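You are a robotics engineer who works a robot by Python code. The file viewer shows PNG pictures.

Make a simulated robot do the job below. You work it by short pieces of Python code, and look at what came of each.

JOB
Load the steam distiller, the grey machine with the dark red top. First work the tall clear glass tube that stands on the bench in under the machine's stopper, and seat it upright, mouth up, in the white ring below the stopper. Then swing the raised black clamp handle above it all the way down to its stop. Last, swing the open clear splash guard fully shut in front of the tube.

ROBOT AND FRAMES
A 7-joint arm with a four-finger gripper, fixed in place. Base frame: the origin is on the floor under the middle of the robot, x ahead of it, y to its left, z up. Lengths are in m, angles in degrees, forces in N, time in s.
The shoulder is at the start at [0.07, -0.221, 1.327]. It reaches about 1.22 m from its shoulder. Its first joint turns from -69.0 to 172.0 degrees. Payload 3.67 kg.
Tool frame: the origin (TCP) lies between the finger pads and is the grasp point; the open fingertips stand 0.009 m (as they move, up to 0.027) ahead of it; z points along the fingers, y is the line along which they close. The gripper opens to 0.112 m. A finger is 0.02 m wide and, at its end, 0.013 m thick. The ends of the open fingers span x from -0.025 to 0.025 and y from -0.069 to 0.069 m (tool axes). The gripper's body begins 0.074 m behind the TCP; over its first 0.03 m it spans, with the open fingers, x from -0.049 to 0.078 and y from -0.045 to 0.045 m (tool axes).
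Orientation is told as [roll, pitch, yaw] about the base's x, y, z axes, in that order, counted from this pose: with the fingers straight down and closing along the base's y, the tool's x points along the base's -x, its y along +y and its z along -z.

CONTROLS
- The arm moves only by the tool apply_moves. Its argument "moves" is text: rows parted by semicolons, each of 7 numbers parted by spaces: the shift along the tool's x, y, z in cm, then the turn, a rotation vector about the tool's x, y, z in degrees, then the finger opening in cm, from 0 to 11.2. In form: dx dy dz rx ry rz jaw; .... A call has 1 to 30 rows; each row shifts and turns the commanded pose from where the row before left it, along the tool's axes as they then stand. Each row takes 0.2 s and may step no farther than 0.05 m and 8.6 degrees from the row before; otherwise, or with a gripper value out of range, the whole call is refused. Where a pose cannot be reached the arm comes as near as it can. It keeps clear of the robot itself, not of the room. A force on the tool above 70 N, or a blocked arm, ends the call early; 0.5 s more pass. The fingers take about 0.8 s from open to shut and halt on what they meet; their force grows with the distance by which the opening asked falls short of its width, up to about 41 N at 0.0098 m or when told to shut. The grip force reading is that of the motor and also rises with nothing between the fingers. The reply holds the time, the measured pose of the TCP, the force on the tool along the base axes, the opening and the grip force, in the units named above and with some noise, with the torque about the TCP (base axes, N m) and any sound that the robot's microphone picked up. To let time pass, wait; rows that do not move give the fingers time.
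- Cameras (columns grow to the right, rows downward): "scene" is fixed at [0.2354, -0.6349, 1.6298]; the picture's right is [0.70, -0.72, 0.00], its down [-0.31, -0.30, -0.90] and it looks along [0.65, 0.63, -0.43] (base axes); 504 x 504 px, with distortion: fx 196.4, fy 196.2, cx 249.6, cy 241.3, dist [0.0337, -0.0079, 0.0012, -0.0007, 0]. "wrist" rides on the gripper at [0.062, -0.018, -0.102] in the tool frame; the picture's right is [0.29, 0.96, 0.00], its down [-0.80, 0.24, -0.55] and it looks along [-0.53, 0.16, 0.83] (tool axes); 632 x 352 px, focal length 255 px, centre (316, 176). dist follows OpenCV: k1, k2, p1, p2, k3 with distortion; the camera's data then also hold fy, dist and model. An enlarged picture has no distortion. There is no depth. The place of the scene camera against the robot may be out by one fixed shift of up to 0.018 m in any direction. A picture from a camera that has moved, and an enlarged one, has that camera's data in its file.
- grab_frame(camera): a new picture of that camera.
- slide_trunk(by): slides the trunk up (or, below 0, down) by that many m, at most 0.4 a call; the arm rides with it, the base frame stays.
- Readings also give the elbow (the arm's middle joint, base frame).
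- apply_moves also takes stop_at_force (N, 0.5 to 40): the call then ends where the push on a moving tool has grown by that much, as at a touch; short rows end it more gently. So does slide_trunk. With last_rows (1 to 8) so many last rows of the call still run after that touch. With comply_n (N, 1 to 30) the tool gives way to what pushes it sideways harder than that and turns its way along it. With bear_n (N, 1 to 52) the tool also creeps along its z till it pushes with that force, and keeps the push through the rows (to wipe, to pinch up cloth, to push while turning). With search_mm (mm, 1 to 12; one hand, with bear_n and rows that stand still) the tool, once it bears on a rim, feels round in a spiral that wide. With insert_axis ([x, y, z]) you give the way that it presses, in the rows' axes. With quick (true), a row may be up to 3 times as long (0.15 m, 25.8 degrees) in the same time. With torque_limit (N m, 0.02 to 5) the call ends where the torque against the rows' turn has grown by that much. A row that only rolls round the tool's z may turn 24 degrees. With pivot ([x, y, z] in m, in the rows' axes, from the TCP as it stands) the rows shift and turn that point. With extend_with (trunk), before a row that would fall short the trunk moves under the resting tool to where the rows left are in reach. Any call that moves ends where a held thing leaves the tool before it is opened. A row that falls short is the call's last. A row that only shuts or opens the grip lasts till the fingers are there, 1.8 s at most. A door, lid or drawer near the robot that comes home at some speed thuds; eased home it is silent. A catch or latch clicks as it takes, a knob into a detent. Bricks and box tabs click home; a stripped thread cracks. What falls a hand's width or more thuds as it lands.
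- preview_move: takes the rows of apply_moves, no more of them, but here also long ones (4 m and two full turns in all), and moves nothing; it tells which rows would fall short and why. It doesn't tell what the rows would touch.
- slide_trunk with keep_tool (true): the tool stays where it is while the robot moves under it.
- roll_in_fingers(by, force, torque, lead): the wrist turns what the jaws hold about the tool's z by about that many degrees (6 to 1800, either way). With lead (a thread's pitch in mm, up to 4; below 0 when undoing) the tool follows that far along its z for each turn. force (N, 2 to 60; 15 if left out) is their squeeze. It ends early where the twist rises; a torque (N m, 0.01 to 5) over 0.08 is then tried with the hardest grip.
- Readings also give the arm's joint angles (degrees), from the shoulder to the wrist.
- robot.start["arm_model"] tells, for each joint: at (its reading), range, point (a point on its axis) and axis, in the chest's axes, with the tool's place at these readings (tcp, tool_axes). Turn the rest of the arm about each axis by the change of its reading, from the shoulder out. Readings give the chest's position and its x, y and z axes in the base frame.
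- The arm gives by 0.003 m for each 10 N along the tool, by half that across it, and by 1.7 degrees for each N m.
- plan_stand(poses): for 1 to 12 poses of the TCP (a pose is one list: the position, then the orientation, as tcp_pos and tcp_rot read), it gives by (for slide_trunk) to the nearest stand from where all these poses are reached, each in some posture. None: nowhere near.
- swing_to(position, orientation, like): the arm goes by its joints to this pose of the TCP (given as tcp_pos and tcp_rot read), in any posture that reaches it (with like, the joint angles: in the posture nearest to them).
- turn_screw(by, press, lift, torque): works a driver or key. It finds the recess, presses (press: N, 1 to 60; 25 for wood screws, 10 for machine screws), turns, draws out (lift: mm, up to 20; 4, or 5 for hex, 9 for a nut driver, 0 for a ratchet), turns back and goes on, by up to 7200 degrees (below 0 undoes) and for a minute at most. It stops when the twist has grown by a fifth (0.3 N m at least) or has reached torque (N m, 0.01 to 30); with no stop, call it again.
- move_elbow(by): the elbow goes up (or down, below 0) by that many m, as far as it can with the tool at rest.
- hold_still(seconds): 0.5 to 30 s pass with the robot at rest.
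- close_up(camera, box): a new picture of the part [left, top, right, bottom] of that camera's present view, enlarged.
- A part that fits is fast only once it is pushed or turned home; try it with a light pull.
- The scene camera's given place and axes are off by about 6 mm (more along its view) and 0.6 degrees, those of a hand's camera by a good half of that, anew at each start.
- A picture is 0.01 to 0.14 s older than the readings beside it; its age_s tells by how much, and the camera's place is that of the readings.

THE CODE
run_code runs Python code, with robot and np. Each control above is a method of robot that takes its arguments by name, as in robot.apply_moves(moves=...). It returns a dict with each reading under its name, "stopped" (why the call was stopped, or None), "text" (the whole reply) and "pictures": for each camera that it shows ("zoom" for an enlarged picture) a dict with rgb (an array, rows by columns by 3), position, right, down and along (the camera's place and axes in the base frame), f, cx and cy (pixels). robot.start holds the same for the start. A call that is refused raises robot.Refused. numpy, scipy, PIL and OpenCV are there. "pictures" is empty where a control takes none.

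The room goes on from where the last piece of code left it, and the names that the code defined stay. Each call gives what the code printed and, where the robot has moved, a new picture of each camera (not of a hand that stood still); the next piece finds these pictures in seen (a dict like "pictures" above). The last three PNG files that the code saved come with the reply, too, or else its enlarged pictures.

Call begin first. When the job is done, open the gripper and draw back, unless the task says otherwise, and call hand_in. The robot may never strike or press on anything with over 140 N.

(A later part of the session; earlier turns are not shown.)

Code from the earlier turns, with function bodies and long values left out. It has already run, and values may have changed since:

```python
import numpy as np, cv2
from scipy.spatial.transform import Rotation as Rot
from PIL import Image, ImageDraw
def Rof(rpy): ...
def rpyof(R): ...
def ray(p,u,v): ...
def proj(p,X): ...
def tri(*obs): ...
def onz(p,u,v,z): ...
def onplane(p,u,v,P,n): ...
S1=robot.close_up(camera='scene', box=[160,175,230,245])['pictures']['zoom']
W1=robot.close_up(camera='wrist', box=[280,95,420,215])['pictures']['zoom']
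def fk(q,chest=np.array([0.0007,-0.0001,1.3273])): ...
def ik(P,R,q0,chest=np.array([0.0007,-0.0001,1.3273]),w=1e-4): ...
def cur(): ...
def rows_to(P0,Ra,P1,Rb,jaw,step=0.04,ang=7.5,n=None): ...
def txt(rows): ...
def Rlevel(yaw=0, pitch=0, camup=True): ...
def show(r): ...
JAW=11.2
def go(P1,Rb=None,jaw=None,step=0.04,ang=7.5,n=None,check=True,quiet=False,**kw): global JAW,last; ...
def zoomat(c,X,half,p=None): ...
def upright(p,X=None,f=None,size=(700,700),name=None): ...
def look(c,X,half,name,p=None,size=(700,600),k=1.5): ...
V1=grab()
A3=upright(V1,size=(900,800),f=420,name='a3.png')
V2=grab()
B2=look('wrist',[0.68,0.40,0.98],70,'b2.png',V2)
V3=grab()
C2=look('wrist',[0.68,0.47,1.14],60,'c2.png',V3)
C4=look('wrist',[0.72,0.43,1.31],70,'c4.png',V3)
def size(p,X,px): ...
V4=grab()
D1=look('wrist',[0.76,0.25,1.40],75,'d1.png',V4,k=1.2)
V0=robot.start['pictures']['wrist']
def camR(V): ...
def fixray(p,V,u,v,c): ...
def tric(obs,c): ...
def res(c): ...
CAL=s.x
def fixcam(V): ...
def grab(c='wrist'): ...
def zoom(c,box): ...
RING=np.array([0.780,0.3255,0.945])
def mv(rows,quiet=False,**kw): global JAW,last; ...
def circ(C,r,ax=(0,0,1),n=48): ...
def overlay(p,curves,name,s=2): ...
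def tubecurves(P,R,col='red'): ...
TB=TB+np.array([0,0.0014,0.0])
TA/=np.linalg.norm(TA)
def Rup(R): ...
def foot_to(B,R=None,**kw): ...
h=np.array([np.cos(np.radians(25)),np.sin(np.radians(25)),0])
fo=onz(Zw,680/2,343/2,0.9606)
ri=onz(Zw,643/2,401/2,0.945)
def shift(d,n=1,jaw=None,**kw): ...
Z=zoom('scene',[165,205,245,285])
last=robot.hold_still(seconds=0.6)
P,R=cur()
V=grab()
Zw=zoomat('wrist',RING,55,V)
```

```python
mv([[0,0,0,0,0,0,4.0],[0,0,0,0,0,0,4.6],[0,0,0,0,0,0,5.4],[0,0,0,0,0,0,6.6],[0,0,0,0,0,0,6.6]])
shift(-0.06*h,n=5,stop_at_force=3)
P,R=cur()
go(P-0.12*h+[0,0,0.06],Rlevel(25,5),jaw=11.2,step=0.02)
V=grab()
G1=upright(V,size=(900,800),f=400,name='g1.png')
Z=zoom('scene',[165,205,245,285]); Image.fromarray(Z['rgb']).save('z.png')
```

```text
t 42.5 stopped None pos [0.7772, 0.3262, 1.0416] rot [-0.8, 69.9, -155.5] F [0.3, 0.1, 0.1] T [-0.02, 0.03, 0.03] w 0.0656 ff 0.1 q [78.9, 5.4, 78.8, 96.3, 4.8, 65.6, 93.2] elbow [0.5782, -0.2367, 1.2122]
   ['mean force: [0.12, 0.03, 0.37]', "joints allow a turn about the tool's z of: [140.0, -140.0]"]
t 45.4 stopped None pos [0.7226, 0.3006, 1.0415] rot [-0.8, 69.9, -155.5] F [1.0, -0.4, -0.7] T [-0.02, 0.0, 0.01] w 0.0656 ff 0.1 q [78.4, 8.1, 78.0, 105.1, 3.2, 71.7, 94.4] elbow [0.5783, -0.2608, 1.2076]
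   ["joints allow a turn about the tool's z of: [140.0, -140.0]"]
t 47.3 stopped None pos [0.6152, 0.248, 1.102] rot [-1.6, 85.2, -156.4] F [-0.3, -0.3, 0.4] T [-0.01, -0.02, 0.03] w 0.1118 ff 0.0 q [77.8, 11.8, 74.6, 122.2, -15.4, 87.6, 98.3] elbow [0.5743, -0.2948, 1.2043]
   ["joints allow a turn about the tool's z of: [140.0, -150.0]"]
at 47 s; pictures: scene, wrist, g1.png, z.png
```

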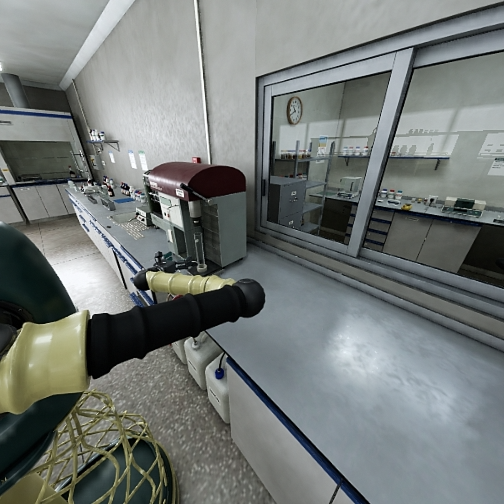

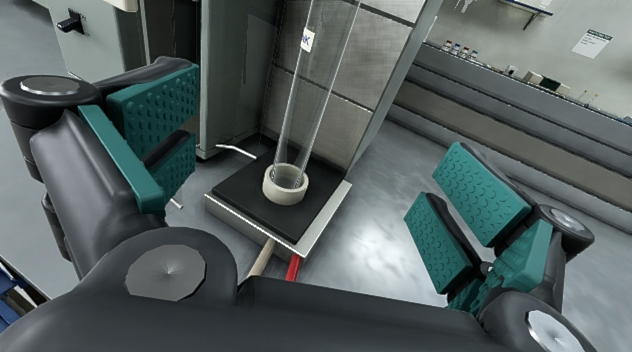

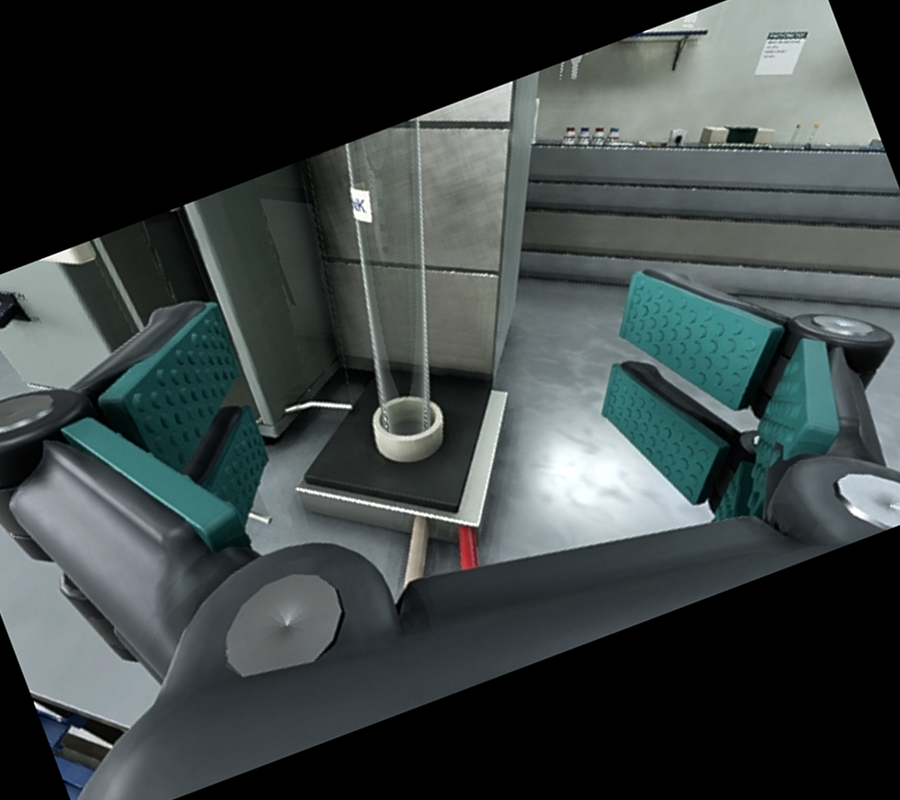

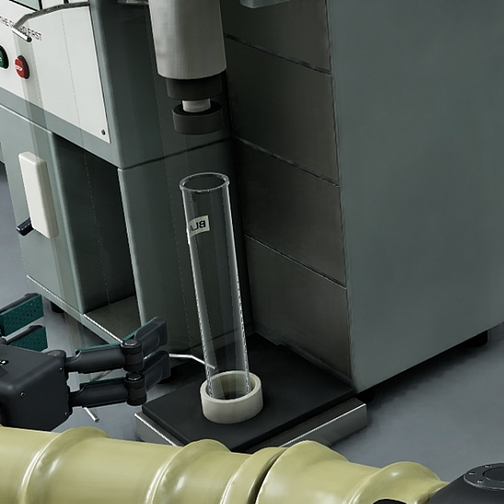

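```python
go([0.58,0.2,1.25],Rlevel(25,0),step=0.03)
V=grab()
G2=look('wrist',[0.778,0.325,1.2],70,'g2.png',V,k=1.2)
go([0.58,0.19,1.46],Rlevel(25,0),step=0.03)
V7=grab()
H1=look('wrist',[0.74,0.25,1.42],90,'h1.png',V7,k=1.3,size=(800,700))
```

```text
t 48.8 stopped None pos [0.5772, 0.1998, 1.2492] rot [17.5, 89.6, -137.3] F [0.1, -0.9, -0.4] T [0.0, 0.01, 0.02] w 0.1118 ff 0.1 q [85.8, 16.1, 83.0, 134.7, -8.1, 93.9, 92.8] elbow [0.5805, -0.3311, 1.2786]
   ["joints allow a turn about the tool's z of: [150.0, -160.0]"]
t 50.9 stopped None pos [0.5806, 0.1887, 1.4593] rot [-145.1, 89.8, 59.5] F [0.3, -0.1, 0.8] T [-0.03, 0.02, 0.01] w 0.1118 ff 0.0 q [98.9, 17.2, 102.5, 133.3, 16.1, 93.2, 85.1] elbow [0.5715, -0.342, 1.4088]
   ["joints allow a turn about the tool's z of: [150.0, -330.0]"]
at 51 s; pictures: scene, wrist, g2.png, h1.png
```

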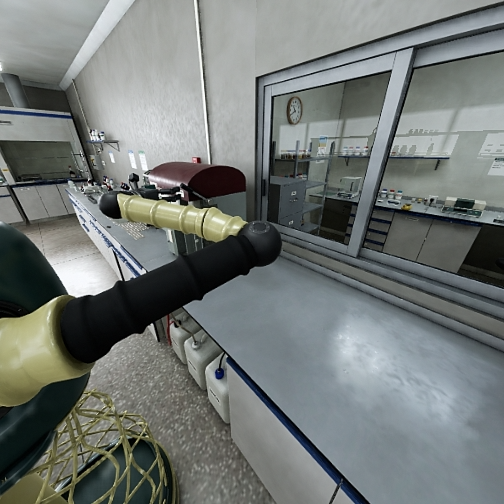

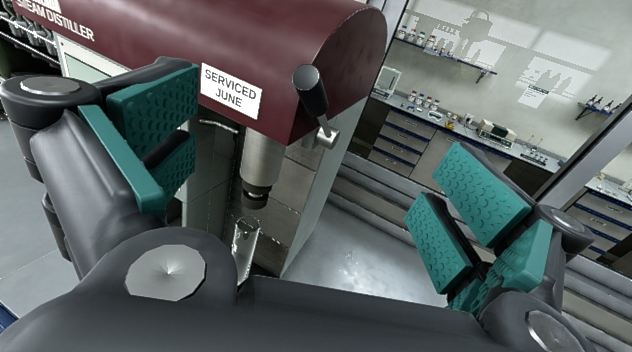

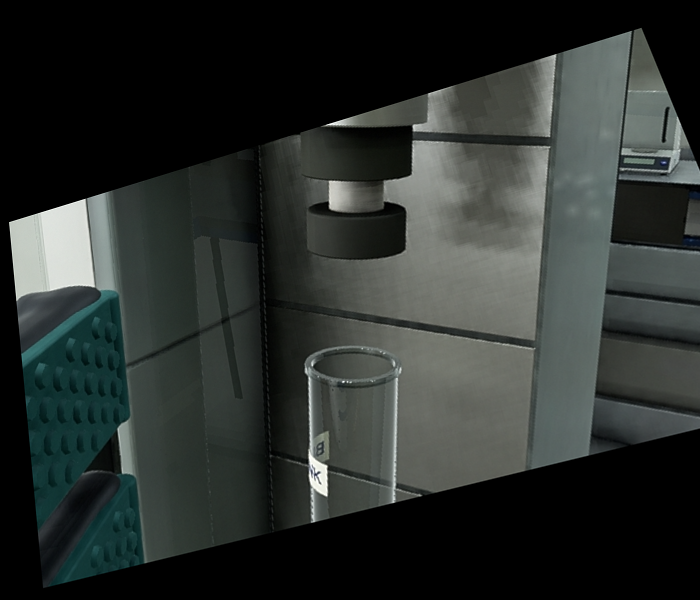

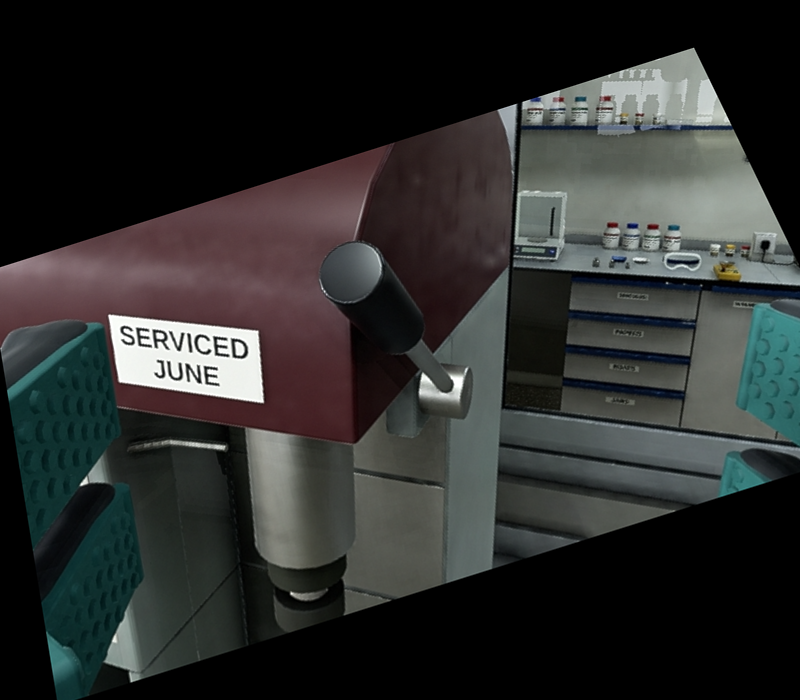

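```python
go([0.70,0.08,1.47],Rlevel(65,0),step=0.03)
V8=grab()
I1=look('wrist',[0.76,0.25,1.41],90,'i1.png',V8,k=1.4,size=(900,700))
```

```text
t 52.5 stopped None pos [0.7, 0.0811, 1.4688] rot [168.0, 89.5, 53.1] F [0.3, 0.1, 0.8] T [-0.01, 0.04, 0.06] w 0.1118 ff 0.0 q [102.7, 46.0, 93.0, 120.0, 43.2, 11.2, 59.9] elbow [0.4498, -0.5689, 1.4058]
   ["joints allow a turn about the tool's z of: [160.0, -360.0]"]
at 52 s; pictures: scene, wrist, i1.png
```

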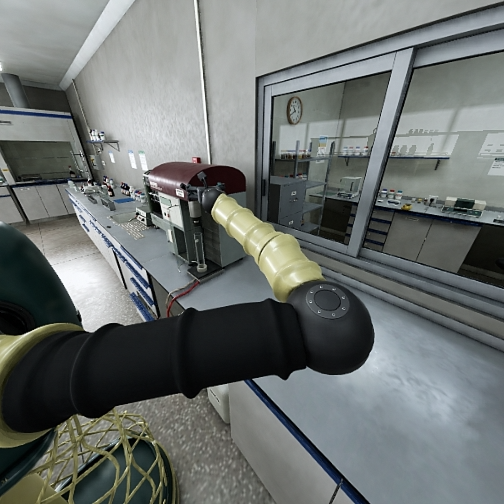

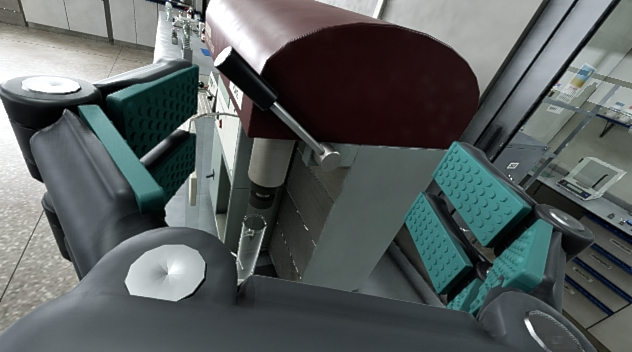

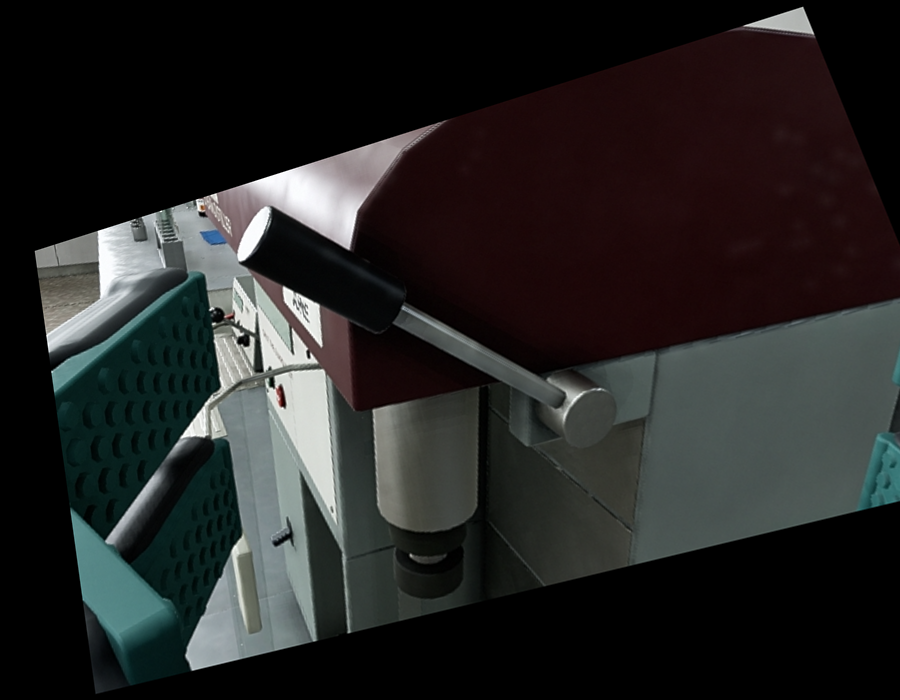

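```python
def fixv(p,V):
    q=dict(p); M=camR(V); Rc=M@Rot.from_rotvec(CAL[:3]).as_matrix()@M.T
    q['position']=p['position']+M@CAL[3:]
    for k in ('right','down','along'): q[k]=Rc@p[k]
    return q
D1c=fixv(D1,V4); W1c=fixv(W1,V0); C2c=fixv(C2,V3); C4c=fixv(C4,V3); A3c=fixv(A3,V1); B2c=fixv(B2,V2)
KE,e=tri((I1,255,235),(H1,352,273)); print('knob end',KE,e,size(H1,KE,64))
KB,e=tri((I1,391,306),(D1c,316,222)); print('knob base',KB,e)
HB,e=tri((I1,590,417),(H1,466,392),(D1c,429,386)); print('hub face',HB,e,size(I1,HB,52))
print('rod at hub',tri((I1,558,399),(H1,445,385),(D1c,403,367)))
print('hood corner',tri((I1,355,410),(H1,356,443),(D1c,280,319)))
print('bracket corner',tri((I1,526,446),(H1,419,437)))
print('body corner top',tri((I1,657,351),(S1,407,153)))
PV=np.array([HB[0],KE[1],HB[2]]); d=KE-PV; print(np.linalg.norm(d),np.degrees(np.arctan2(d[2],-d[0])))
print('tab',tri((I1,240,541),(C2c,342,198)),tri((I1,253,628),(C2c,343,412)))
```

```text
knob end [0.6818 0.2477 1.4683] [0.0008 0.0008] 0.02179867975077039
knob base [0.7307 0.2496 1.4364] [0.0029 0.0029]
hub face [0.8299 0.2394 1.3657] [0.0008 0.0009 0.0007] 0.025352042102817992
rod at hub (array([0.8155, 0.2483, 1.375 ]), array([0.0014, 0.0011, 0.0015]))
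hood corner (array([0.7192, 0.2644, 1.3822]), array([0.0009, 0.001 , 0.0012]))
bracket corner (array([0.8086, 0.2616, 1.3426]), array([0.0008, 0.0008]))
body corner top (array([0.8786, 0.247 , 1.3913]), array([0.0032, 0.0032]))
0.18012169885558754 34.73200299097872
tab (array([0.6805, 0.4711, 1.1803]), array([0.0021, 0.0021])) (array([0.6789, 0.4627, 1.1014]), array([0.004, 0.004]))
at 52 s; pictures: none, as the robot has not moved
```

```python
PV=np.array([0.830,0.248,1.3657])
def lever_pose(th,phi=90,r=0.157,back=0.015):
    t,f=np.radians([th,phi]); rad=np.array([-np.cos(t),0,np.sin(t)]); Y=np.array([0,1.,0])
    zz=np.sin(f)*Y-np.cos(f)*rad; xx=np.sin(f)*rad+np.cos(f)*Y
    return PV+r*rad-back*zz, np.c_[xx,np.cross(zz,xx),zz]
CH=np.array(last['chest position']); print(CH)
for phi in (90,75,50):
    q=np.array(last['joint angles']); print(phi)
    for th in range(35,-70,-15):
        P_,R_=lever_pose(th,phi); q,e=ik(P_,R_,q,CH); print(th,q.round(0),round(e,4),fk(q,CH)[2][3])
P,R=cur(); P1,R1=lever_pose(35,90,back=0.08)
rows=rows_to(P,R,P1,R1,5.0); Pa,Ra=P1,R1
for th in (35,15,-5,-25,-45,-65):
    Pb,Rb=lever_pose(th); rows+=rows_to(Pa,Ra,Pb,Rb,5.0); Pa,Ra=Pb,Rb
print(len(rows),robot.preview_move(moves=txt(rows))['text'])
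```

```text
[-0.     -0.0001  1.3214]
90
35 [106.  28.  85. 102.  15. -17.  34.] 0.0 [ 0.5268 -0.4371  1.4493]
20 [101.  30.  88. 106.   7. -14.  23.] 0.0 [ 0.5323 -0.4457  1.408 ]
5 [ 95.  30.  90. 108.  -1. -12.  11.] 0.0 [ 0.5364 -0.4497  1.3648]
-10 [ 90.  30.  92. 108.  -9. -12.   0.] 0.0 [ 0.5385 -0.4496  1.3203]
-25 [ 84.  29.  95. 106. -17. -14. -12.] 0.0 [ 0.5382 -0.4454  1.2753]
-40 [ 78.  28.  98. 103. -25. -18. -24.] 0.0 [ 0.5361 -0.4362  1.2313]
-55 [ 73.  26. 102.  98. -30. -22. -37.] 0.0 [ 0.5335 -0.4209  1.1915]
75
35 [119.  28.  75. 107.  20.  -3.  38.] 0.0 [ 0.4913 -0.4312  1.5452]
20 [110.  30.  81. 113.   8.   5.  29.] 0.0 [ 0.5127 -0.447   1.4787]
5 [101.  30.  85. 115.  -5.   9.  19.] 0.0 [ 0.5281 -0.4537  1.4094]
-10 [ 92.  31.  89. 116. -19.  10.  10.] 0.0 [ 0.5355 -0.4552  1.3348]
-25 [ 81.  30.  95. 113. -33.   7.   1.] 0.0 [ 0.5323 -0.4507  1.2488]
-40 [ 67.  28. 106. 108. -43.  -3. -13.] 0.0 [ 0.5138 -0.4313  1.1467]
-55 [ 56.  22. 118. 101. -47. -16. -32.] 0.0 [ 0.4874 -0.3905  1.0593]
50
35 [141.  18.  59. 112.  44.  14.  35.] 0.0 [ 0.4001 -0.3513  1.7033]
20 [130.  21.  67. 119.  20.  32.  36.] 0.0 [ 0.459  -0.3806  1.6296]
5 [122.  21.  67. 123.   0.  45.  34.] 0.0 [ 0.4996 -0.3801  1.5702]
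-10 [115.  20.  64. 123. -19.  54.  31.] 0.0 [ 0.5307 -0.3699  1.5146]
-25 [109.  18.  60. 120. -37.  61.  28.] 0.0 [ 0.5524 -0.3557  1.4658]
-40 [105.  16.  55. 112. -54.  66.  26.] 0.0 [ 0.5668 -0.3364  1.4288]
-55 [102.  13.  51. 103. -68.  72.  26.] 0.0 [ 0.5771 -0.3107  1.4016]
25 every row is in reach
at 52 s; pictures: scene, wrist
```

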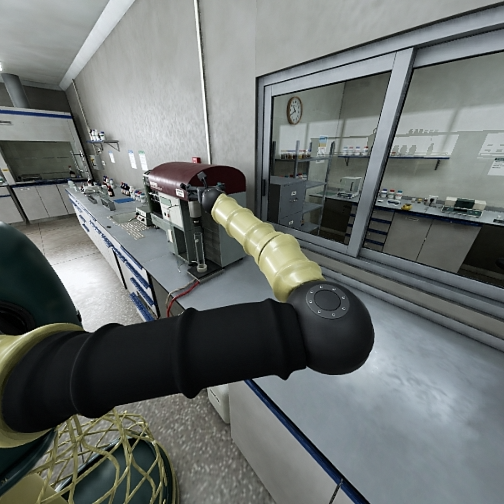

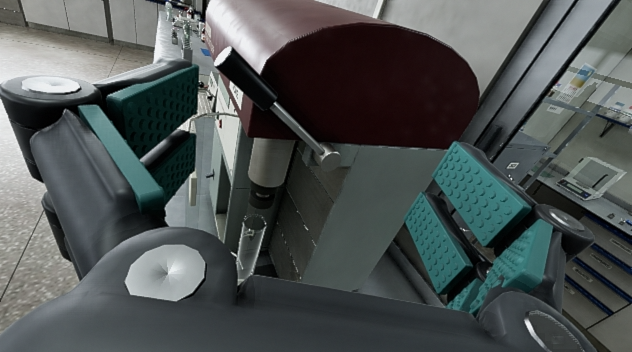

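```python
P1,R1=lever_pose(34.8,90,r=0.154,back=0.07)
go(P1,R1,jaw=5.0,step=0.02,ang=5)
V=grab(); P,R=cur()
def levercurves(th,col='red'):
    t=np.radians(th); rad=np.array([-np.cos(t),0,np.sin(t)])
    return [(circ(PV+rad*s,0.011,rad),col) for s in (0.12,0.18)]+[([PV,PV+0.18*rad],col),(circ(PV+[0,-0.0086,0],0.0127,(0,1,0)),col)]
overlay(V,levercurves(34.8),'o.png')
```

```text
t 55.3 stopped None pos [0.7043, 0.1795, 1.4548] rot [89.8, 35.0, -0.1] F [0.1, -0.9, 0.6] T [-0.02, -0.01, 0.01] w 0.05 ff 0.1 q [107.8, 33.7, 82.6, 104.4, 17.1, -20.5, 32.6] elbow [0.5022, -0.4828, 1.4545]
   ["joints allow a turn about the tool's z of: [180.0, -270.0]"]
at 55 s; pictures: scene, wrist, o.png
```

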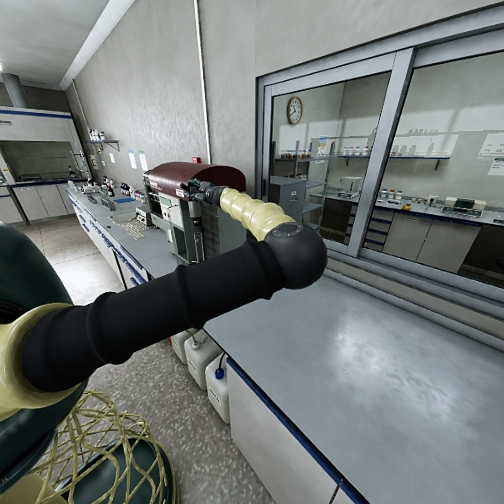

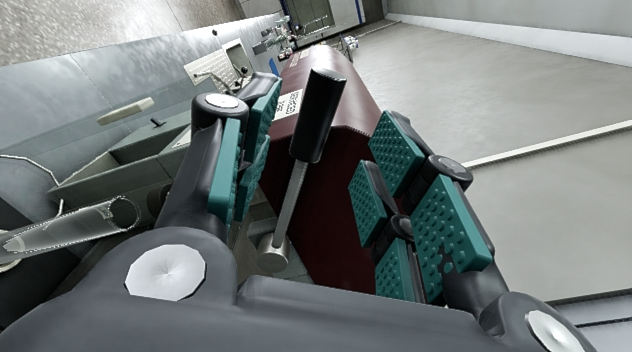

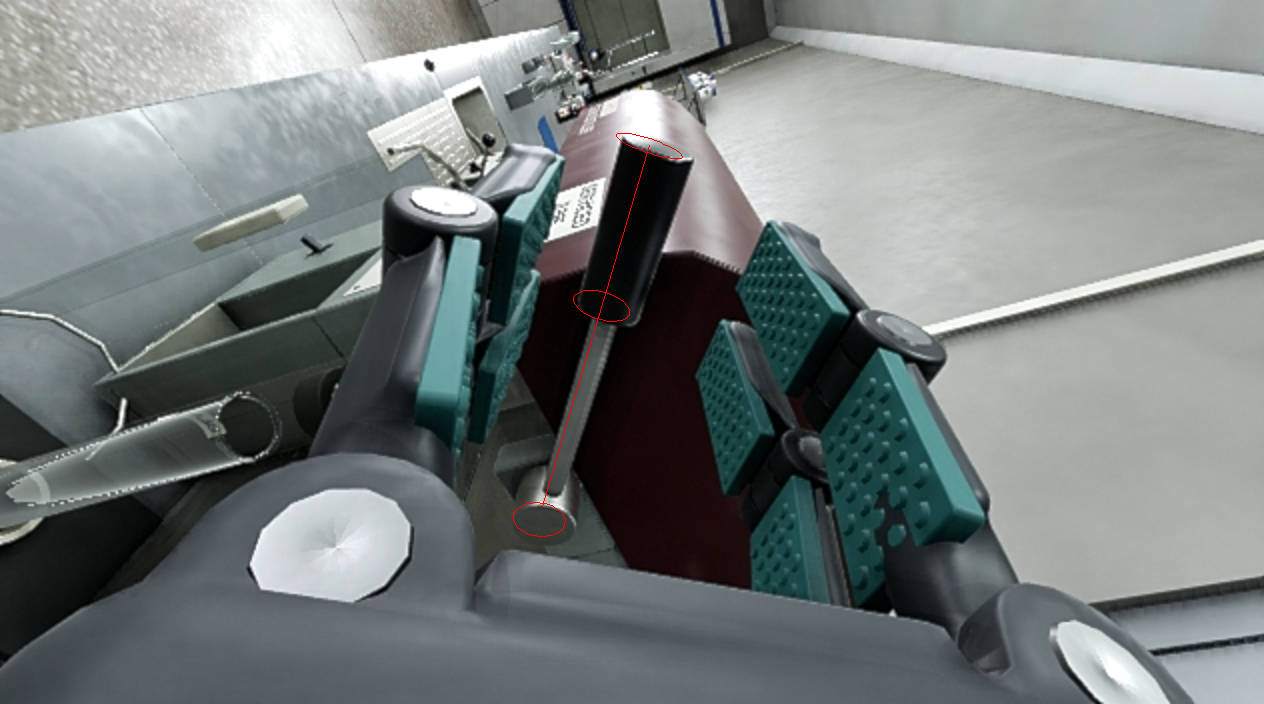

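```python
P1,R1=lever_pose(34.8,90,r=0.152,back=0.016)
go(P1+0.0015*R1[:,1],R1,jaw=4.5,step=0.01,stop_at_force=4)
V=grab(); P,R=cur()
overlay(V,levercurves(34.8)+[([P-0.03*R[:,1],P+0.03*R[:,1]],'yellow'),([P-0.03*R[:,0],P+0.03*R[:,0]],'yellow')],'o.png')
Z=zoom('scene',[165,165,235,235]); Image.fromarray(Z['rgb']).save('z.png')
```

```text
t 57.8 stopped None pos [0.7063, 0.2326, 1.4533] rot [89.8, 35.0, -0.1] F [0.6, -0.1, -0.2] T [0.02, 0.01, -0.01] w 0.045 ff 0.1 q [106.9, 28.3, 83.7, 101.6, 17.8, -17.7, 31.8] elbow [0.5264, -0.4385, 1.4571]
   ["joints allow a turn about the tool's z of: [180.0, -270.0]"]
at 58 s; pictures: scene, wrist, o.png, z.png
```

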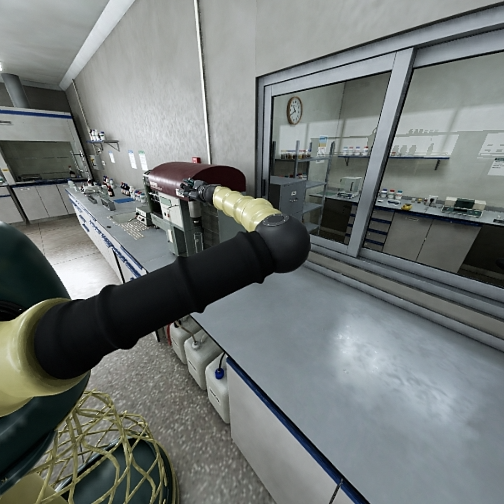

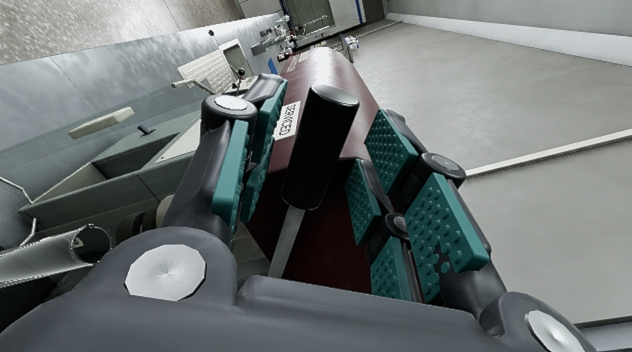

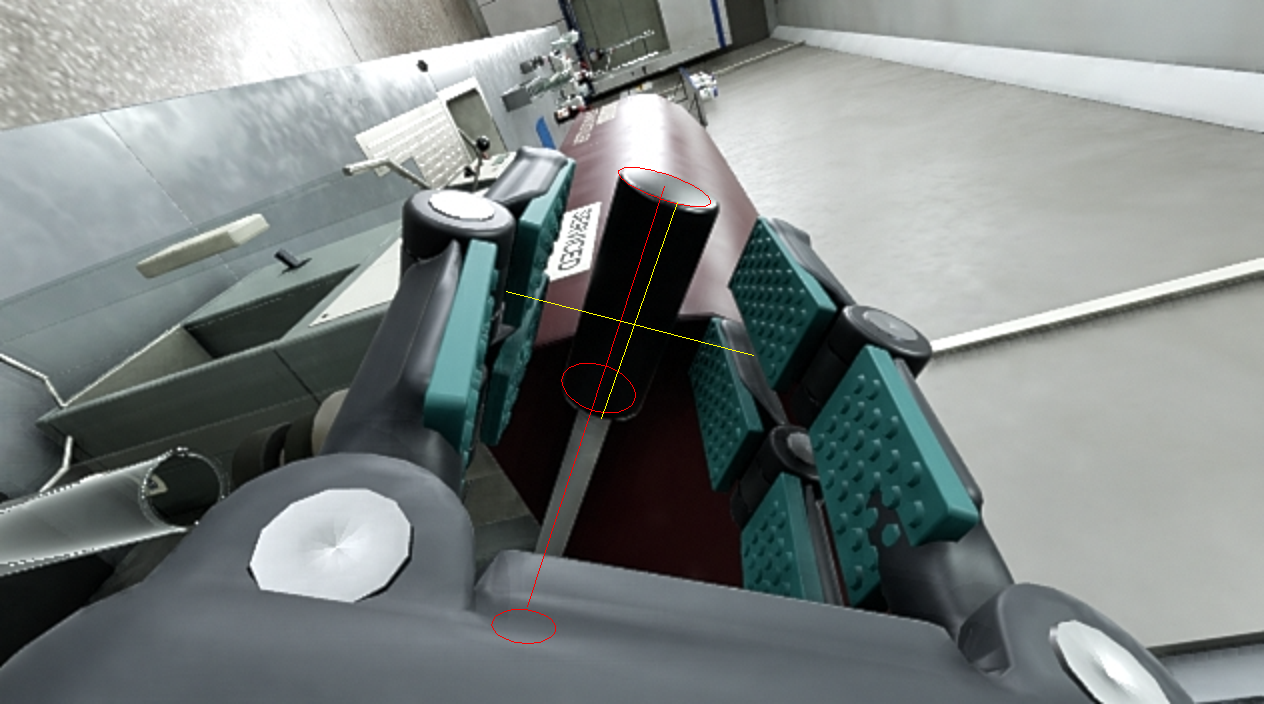

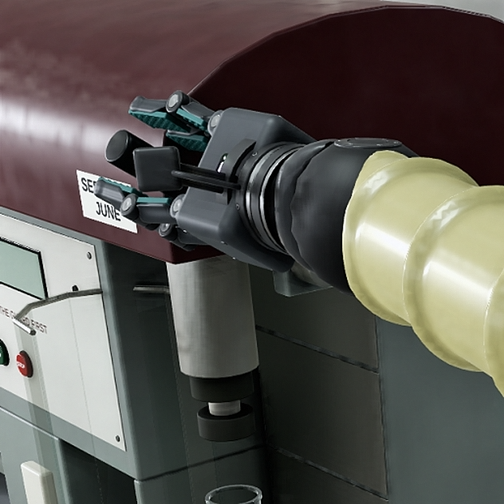

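```python
mv([[0,-0.08,0,0,0,0,3.4],[0,0,0,0,0,0,2.6],[0,0,0,0,0,0,2.0],[0,0,0,0,0,0,1.5],[0,0,0,0,0,0,1.5],[0,0,0,0,0,0,1.5]])
def theta():
    P,R=cur(); d=P-PV; return np.degrees(np.arctan2(d[2],-d[0])), np.hypot(d[0],d[2])
def arc_rows(C,axis,deg,n,jaw):
    P,R=cur(); rows=[]; dR=Rot.from_rotvec(np.radians(deg/n)*np.array(axis,float)).as_matrix()
    for i in range(n):
        P2=C+dR@(P-C); R2=dR@R; rows+=rows_to(P,R,P2,R2,jaw,n=1); P,R=P2,R2
    return rows
def rep():
    P,R=cur(); print('theta,r',theta(),'F tool',R.T@np.array(last['ft_force']),'T tool',R.T@np.array(last['ft_torque']))
rep()
mv(arc_rows(PV,[0,-1,0],15,6,1.5),stop_at_force=20); rep()
Z=zoom('scene',[165,165,235,235]); Image.fromarray(Z['rgb']).save('z.png')
```

```text
t 60.1 stopped None pos [0.7055, 0.2303, 1.4516] rot [89.8, 34.7, -0.2] F [0.3, 1.2, 0.8] T [0.33, -0.1, 0.58] w 0.0237 ff 32.6 q [106.7, 28.4, 83.7, 101.7, 17.7, -17.7, 31.6] elbow [0.5273, -0.4404, 1.4548]
   ['mean force: [0.44, -0.17, 0.19]', "joints allow a turn about the tool's z of: [180.0, -270.0]"]
theta,r (np.float64(34.604116660967634), np.float64(0.1512582559730212)) F tool [0.2122 0.8303 1.1981] T tool [ 0.0586  0.6646 -0.1012]
t 62.1 stopped None pos [0.6873, 0.2317, 1.4169] rot [90.0, 19.9, -0.3] F [-0.7, 1.9, -0.5] T [-0.09, 0.1, 0.1] w 0.024 ff 32.6 q [101.4, 29.5, 86.9, 105.4, 10.5, -14.2, 19.6] elbow [0.5344, -0.4452, 1.4145]
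   ["joints allow a turn about the tool's z of: [200.0, -260.0]"]
theta,r (np.float64(19.7377161235763), np.float64(0.15160715682315262)) F tool [ 0.4974 -0.7118  1.8963] T tool [0.1192 0.0632 0.0995]
at 62 s; pictures: scene, wrist, z.png
```

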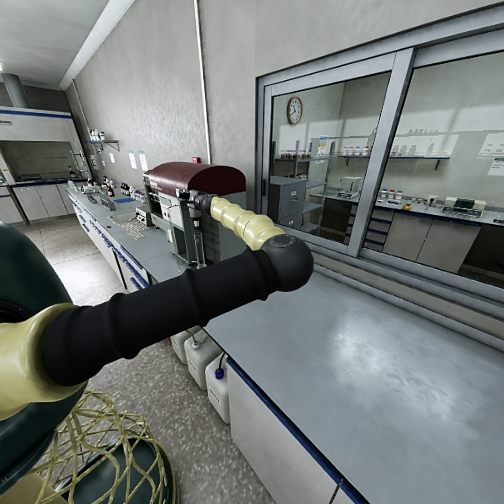

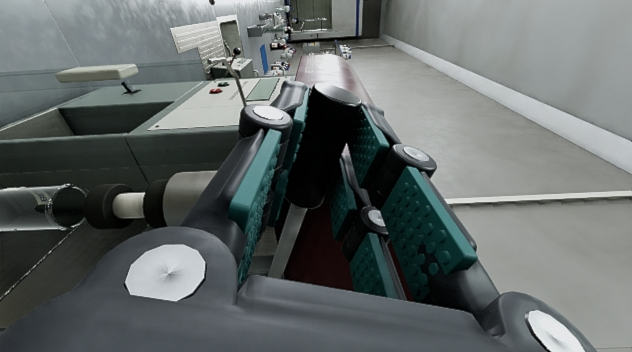

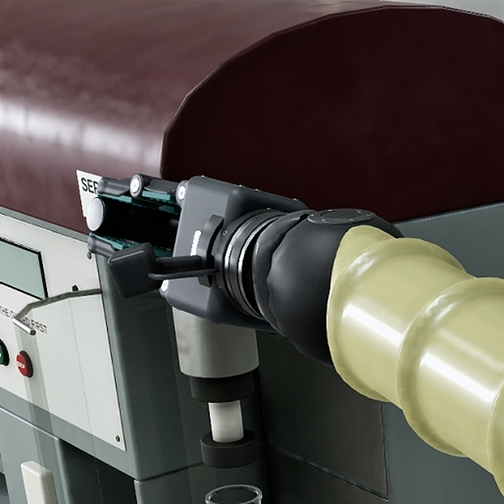

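```python
mv(arc_rows(PV,[0,-1,0],18,9,1.5),stop_at_force=12); rep()
Z=zoom('scene',[165,190,235,260]); Image.fromarray(Z['rgb']).save('z.png')
V=grab(); J1=look('wrist',[0.778,0.325,1.19],60,'j1.png',V,k=1.2)
```

```text
t 64.5 stopped None pos [0.6778, 0.232, 1.3708] rot [90.1, 2.6, -0.3] F [-4.8, 1.1, 0.0] T [-0.02, 0.27, -0.41] w 0.024 ff 32.4 q [95.2, 30.0, 89.6, 107.4, 1.3, -12.3, 6.3] elbow [0.5373, -0.4535, 1.3643]
   ["joints allow a turn about the tool's z of: [220.0, -240.0]"]
theta,r (np.float64(1.919179915034105), np.float64(0.15228542280861948)) F tool [ 4.8007 -0.2199  1.0745] T tool [ 0.0028 -0.411   0.2692]
at 65 s; pictures: scene, wrist, z.png, j1.png
```

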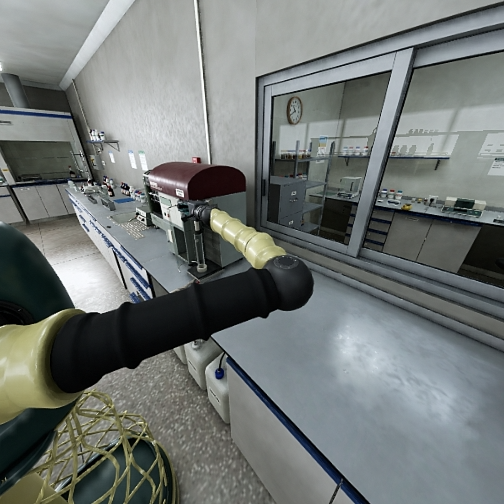

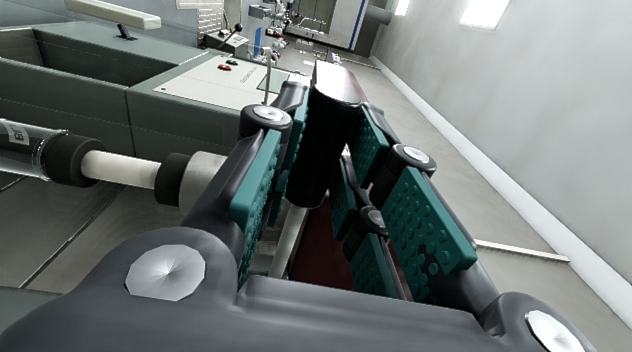

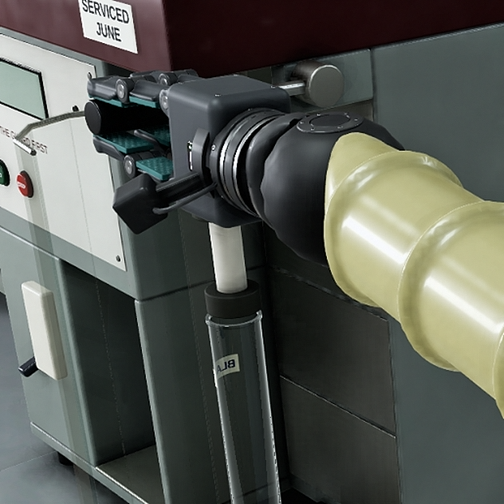

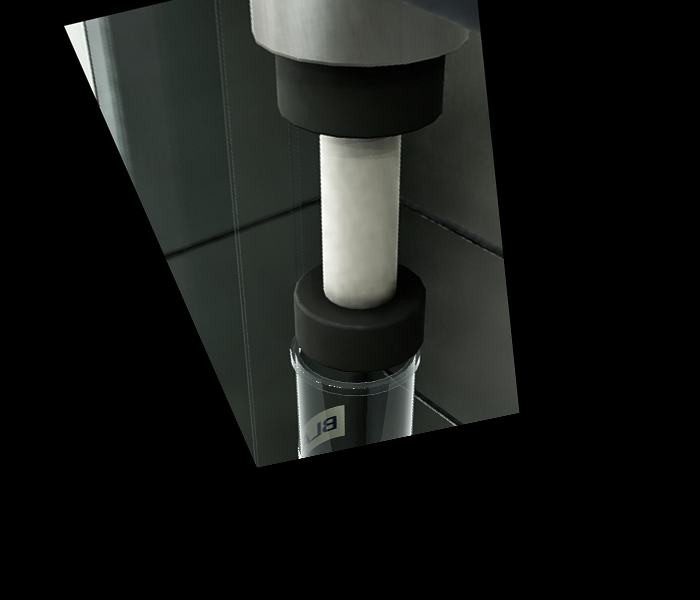

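```python
mv([[0.06,0,0,0,0,0,1.5]]); rep()
mv(arc_rows(PV,[0,-1,0],12,12,1.5),stop_at_force=10); rep()
Z=zoom('scene',[165,190,235,260]); Image.fromarray(Z['rgb']).save('z.png')
V=grab(); J1=look('wrist',[0.778,0.325,1.19],60,'j1.png',V,k=1.2)
```

```text
t 64.9 stopped None pos [0.6778, 0.232, 1.3703] rot [89.9, 2.4, -0.4] F [-1.3, 1.1, 1.0] T [-0.02, 0.27, 0.41] w 0.024 ff 32.5 q [95.2, 30.0, 89.6, 107.5, 1.3, -12.2, 6.2] elbow [0.5373, -0.4535, 1.3643]
   ["joints allow a turn about the tool's z of: [220.0, -240.0]"]
theta,r (np.float64(1.731145726787124), np.float64(0.15226949793047853)) F tool [1.3484 0.9463 1.0892] T tool [0.039  0.4092 0.2691]
t 66.5 stopped stopped in row 5: the force on the tool changed by as much as was asked; the commanded pose now lies on the row's line, as far along as the tool got pos [0.6774, 0.2317, 1.3643] rot [90.1, -0.2, -0.3] F [-3.8, 1.2, 0.1] T [0.09, 0.01, -0.18] w 0.024 ff 32.3 q [94.0, 30.0, 90.1, 107.5, -0.1, -12.3, 4.0] elbow [0.5371, -0.4522, 1.3555]
   ["joints allow a turn about the tool's z of: [230.0, -230.0]", "stopped in row 5: the force on the tool changed by as much as was asked; the commanded pose now lies on the row's line, as far along as the tool got"]
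theta,r (np.float64(-0.5256346064575554), np.float64(0.15260642188322215)) F tool [3.8059 0.1112 1.1803] T tool [-0.0893 -0.1803  0.0102]
at 66 s; pictures: scene, wrist, z.png, j1.png
```

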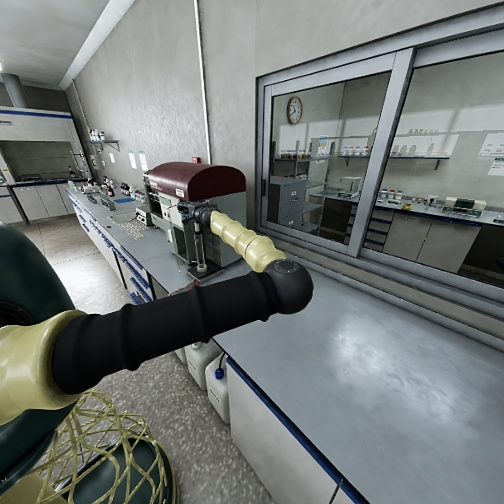

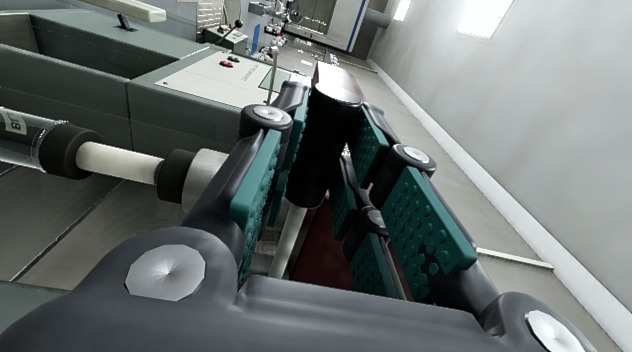

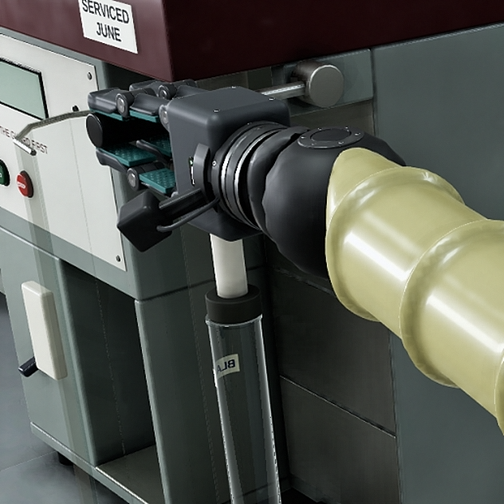

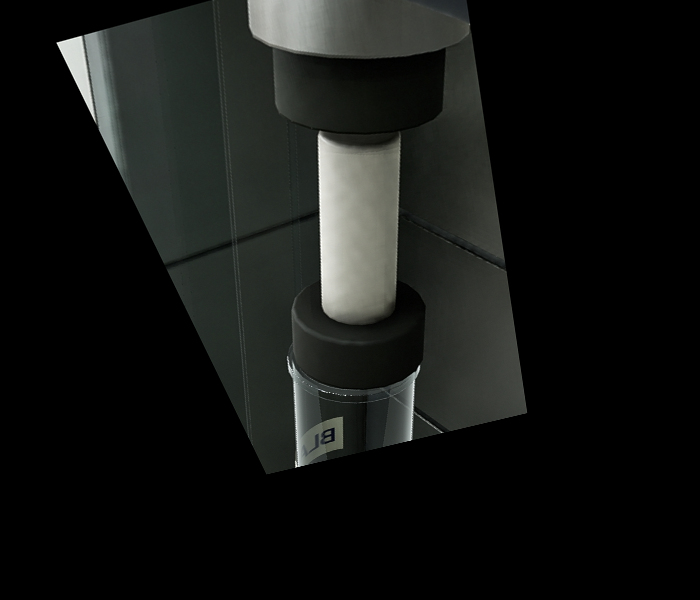

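```python
import re
def meanF(r):
    m=re.search(r'mean force: \[(.*?)\]',r['text']); return np.array(eval(m.group(1))) if m else np.array(r['ft_force'])
for i in range(10):
    rows=arc_rows(PV,[0,-1,0],0.4,1,1.5)+[[0,0,0,0,0,0,1.5]]*3
    mv(rows,quiet=True); P,R=cur(); F=R.T@meanF(last)
    print(i,np.round(theta(),4),'F',F.round(1),'T',(R.T@np.array(last['ft_torque'])).round(2),last['width'],last['stopped'],[l for l in last['text'].split('\n') if 'sound' in l or 'click' in l])
    if F[1]>16: break
V=grab(); J2=look('wrist',[0.778,0.325,1.18],35,'j2.png',V,k=1.2)
Z=zoom('scene',[180,215,220,255]); Image.fromarray(Z['rgb']).save('z.png')
```

```text
0 [-0.5632  0.1526] F [3.7 2.3 0.6] T [ 0.34 -0.06  0.52] 0.024 None []
1 [-0.5632  0.1526] F [0.8 5.3 1.4] T [-0.28 -0.33  0.42] 0.024 None []
2 [-0.5635  0.1525] F [-0.7 10.8  1.9] T [-0.05  0.19  0.69] 0.024 None []
3 [-0.6011  0.1525] F [-1.  13.8  2.1] T [-0.07 -0.11  1.07] 0.024 None []
4 [-0.6387  0.1525] F [ 0.  16.5  0.9] T [-0.03 -0.19  1.16] 0.024 None []
at 71 s; pictures: scene, wrist, j2.png, z.png
```

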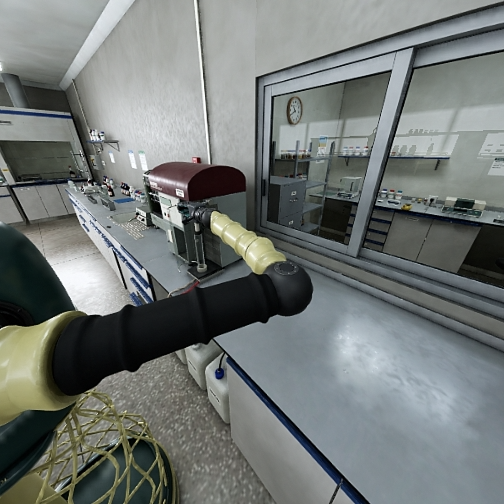

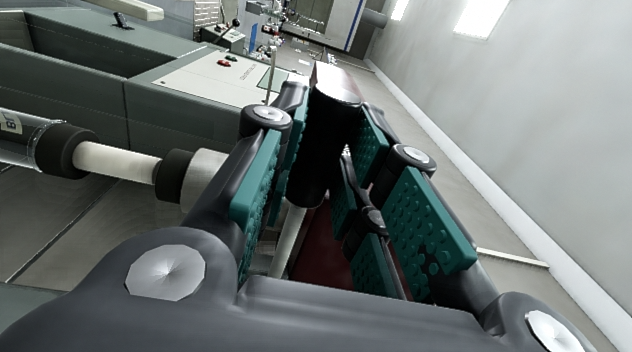

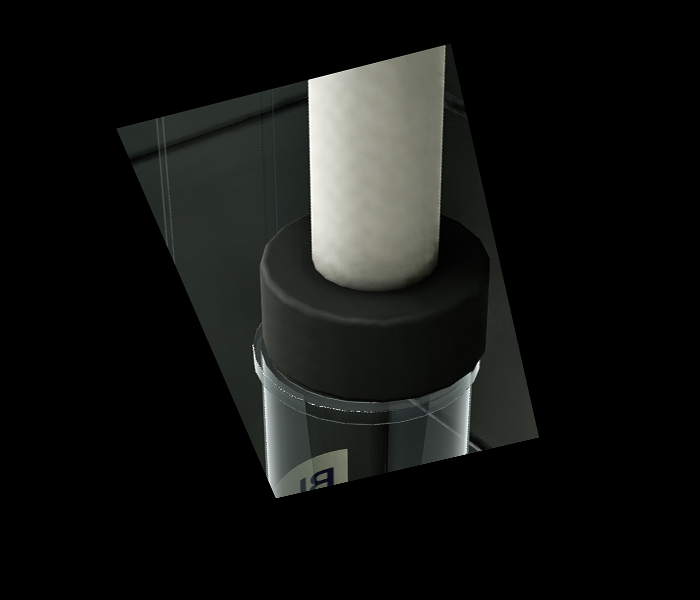

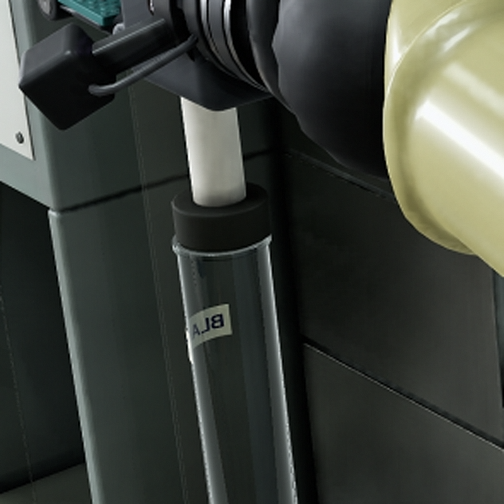

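```python
mv(arc_rows(PV,[0,-1,0],-1.3,2,1.5)+[[0,0,0,0,0,0,1.5]]*3); rep()
mv([[0,0,0,0,0,0,2.4],[0,0,0,0,0,0,3.4],[0,0,0,0,0,0,4.6],[0,0,0,0,0,0,4.6]]); rep()
mv([[0,0,-1.5,0,0,0,4.6]]*6,stop_at_force=5); rep()
V=grab(); overlay(V,levercurves(-0.5),'o.png')
Z=zoom('scene',[165,190,235,260]); Image.fromarray(Z['rgb']).save('z.png')
```

```text
t 72.1 stopped None pos [0.6775, 0.2317, 1.3642] rot [90.4, -0.4, -0.1] F [-1.7, -0.5, 4.5] T [0.27, 0.58, 0.35] w 0.024 ff 32.9 q [93.6, 30.0, 90.5, 107.4, -0.2, -12.4, 3.6] elbow [0.5385, -0.4506, 1.3529]
   ['mean force: [-2.39, -0.22, 4.88]', "joints allow a turn about the tool's z of: [230.0, -230.0]"]
theta,r (np.float64(-0.5635468708139492), np.float64(0.15250737687075988)) F tool [ 1.6677  4.5152 -0.4715] T tool [-0.2714  0.3441  0.5829]
t 73.7 stopped None pos [0.6797, 0.232, 1.3638] rot [90.4, -0.1, -0.2] F [0.8, -0.2, 0.7] T [-0.02, 0.0, -0.01] w 0.046 ff 0.1 q [93.6, 30.0, 90.4, 107.3, 0.0, -12.5, 3.7] elbow [0.5385, -0.4506, 1.3529]
   ['mean force: [-0.62, -0.06, -0.28]', "joints allow a turn about the tool's z of: [230.0, -230.0]"]
theta,r (np.float64(-0.7242593662641533), np.float64(0.15031200883495635)) F tool [-0.8019  0.7    -0.1923] T tool [ 0.02   -0.01   -0.0001]
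t 77.9 stopped None pos [0.6807, 0.1439, 1.3612] rot [90.0, -0.8, -0.2] F [-0.3, 0.6, -0.4] T [-0.01, 0.01, -0.02] w 0.046 ff 0.0 q [93.8, 39.3, 90.0, 111.1, 0.0, -18.0, 2.9] elbow [0.4951, -0.5181, 1.3481]
   ["joints allow a turn about the tool's z of: [230.0, -230.0]"]
theta,r (np.float64(-1.7264097389449227), np.float64(0.14936780108175923)) F tool [ 0.3076 -0.3957  0.5989] T tool [ 0.0103 -0.0199  0.01  ]
at 78 s; pictures: scene, wrist, o.png, z.png
```

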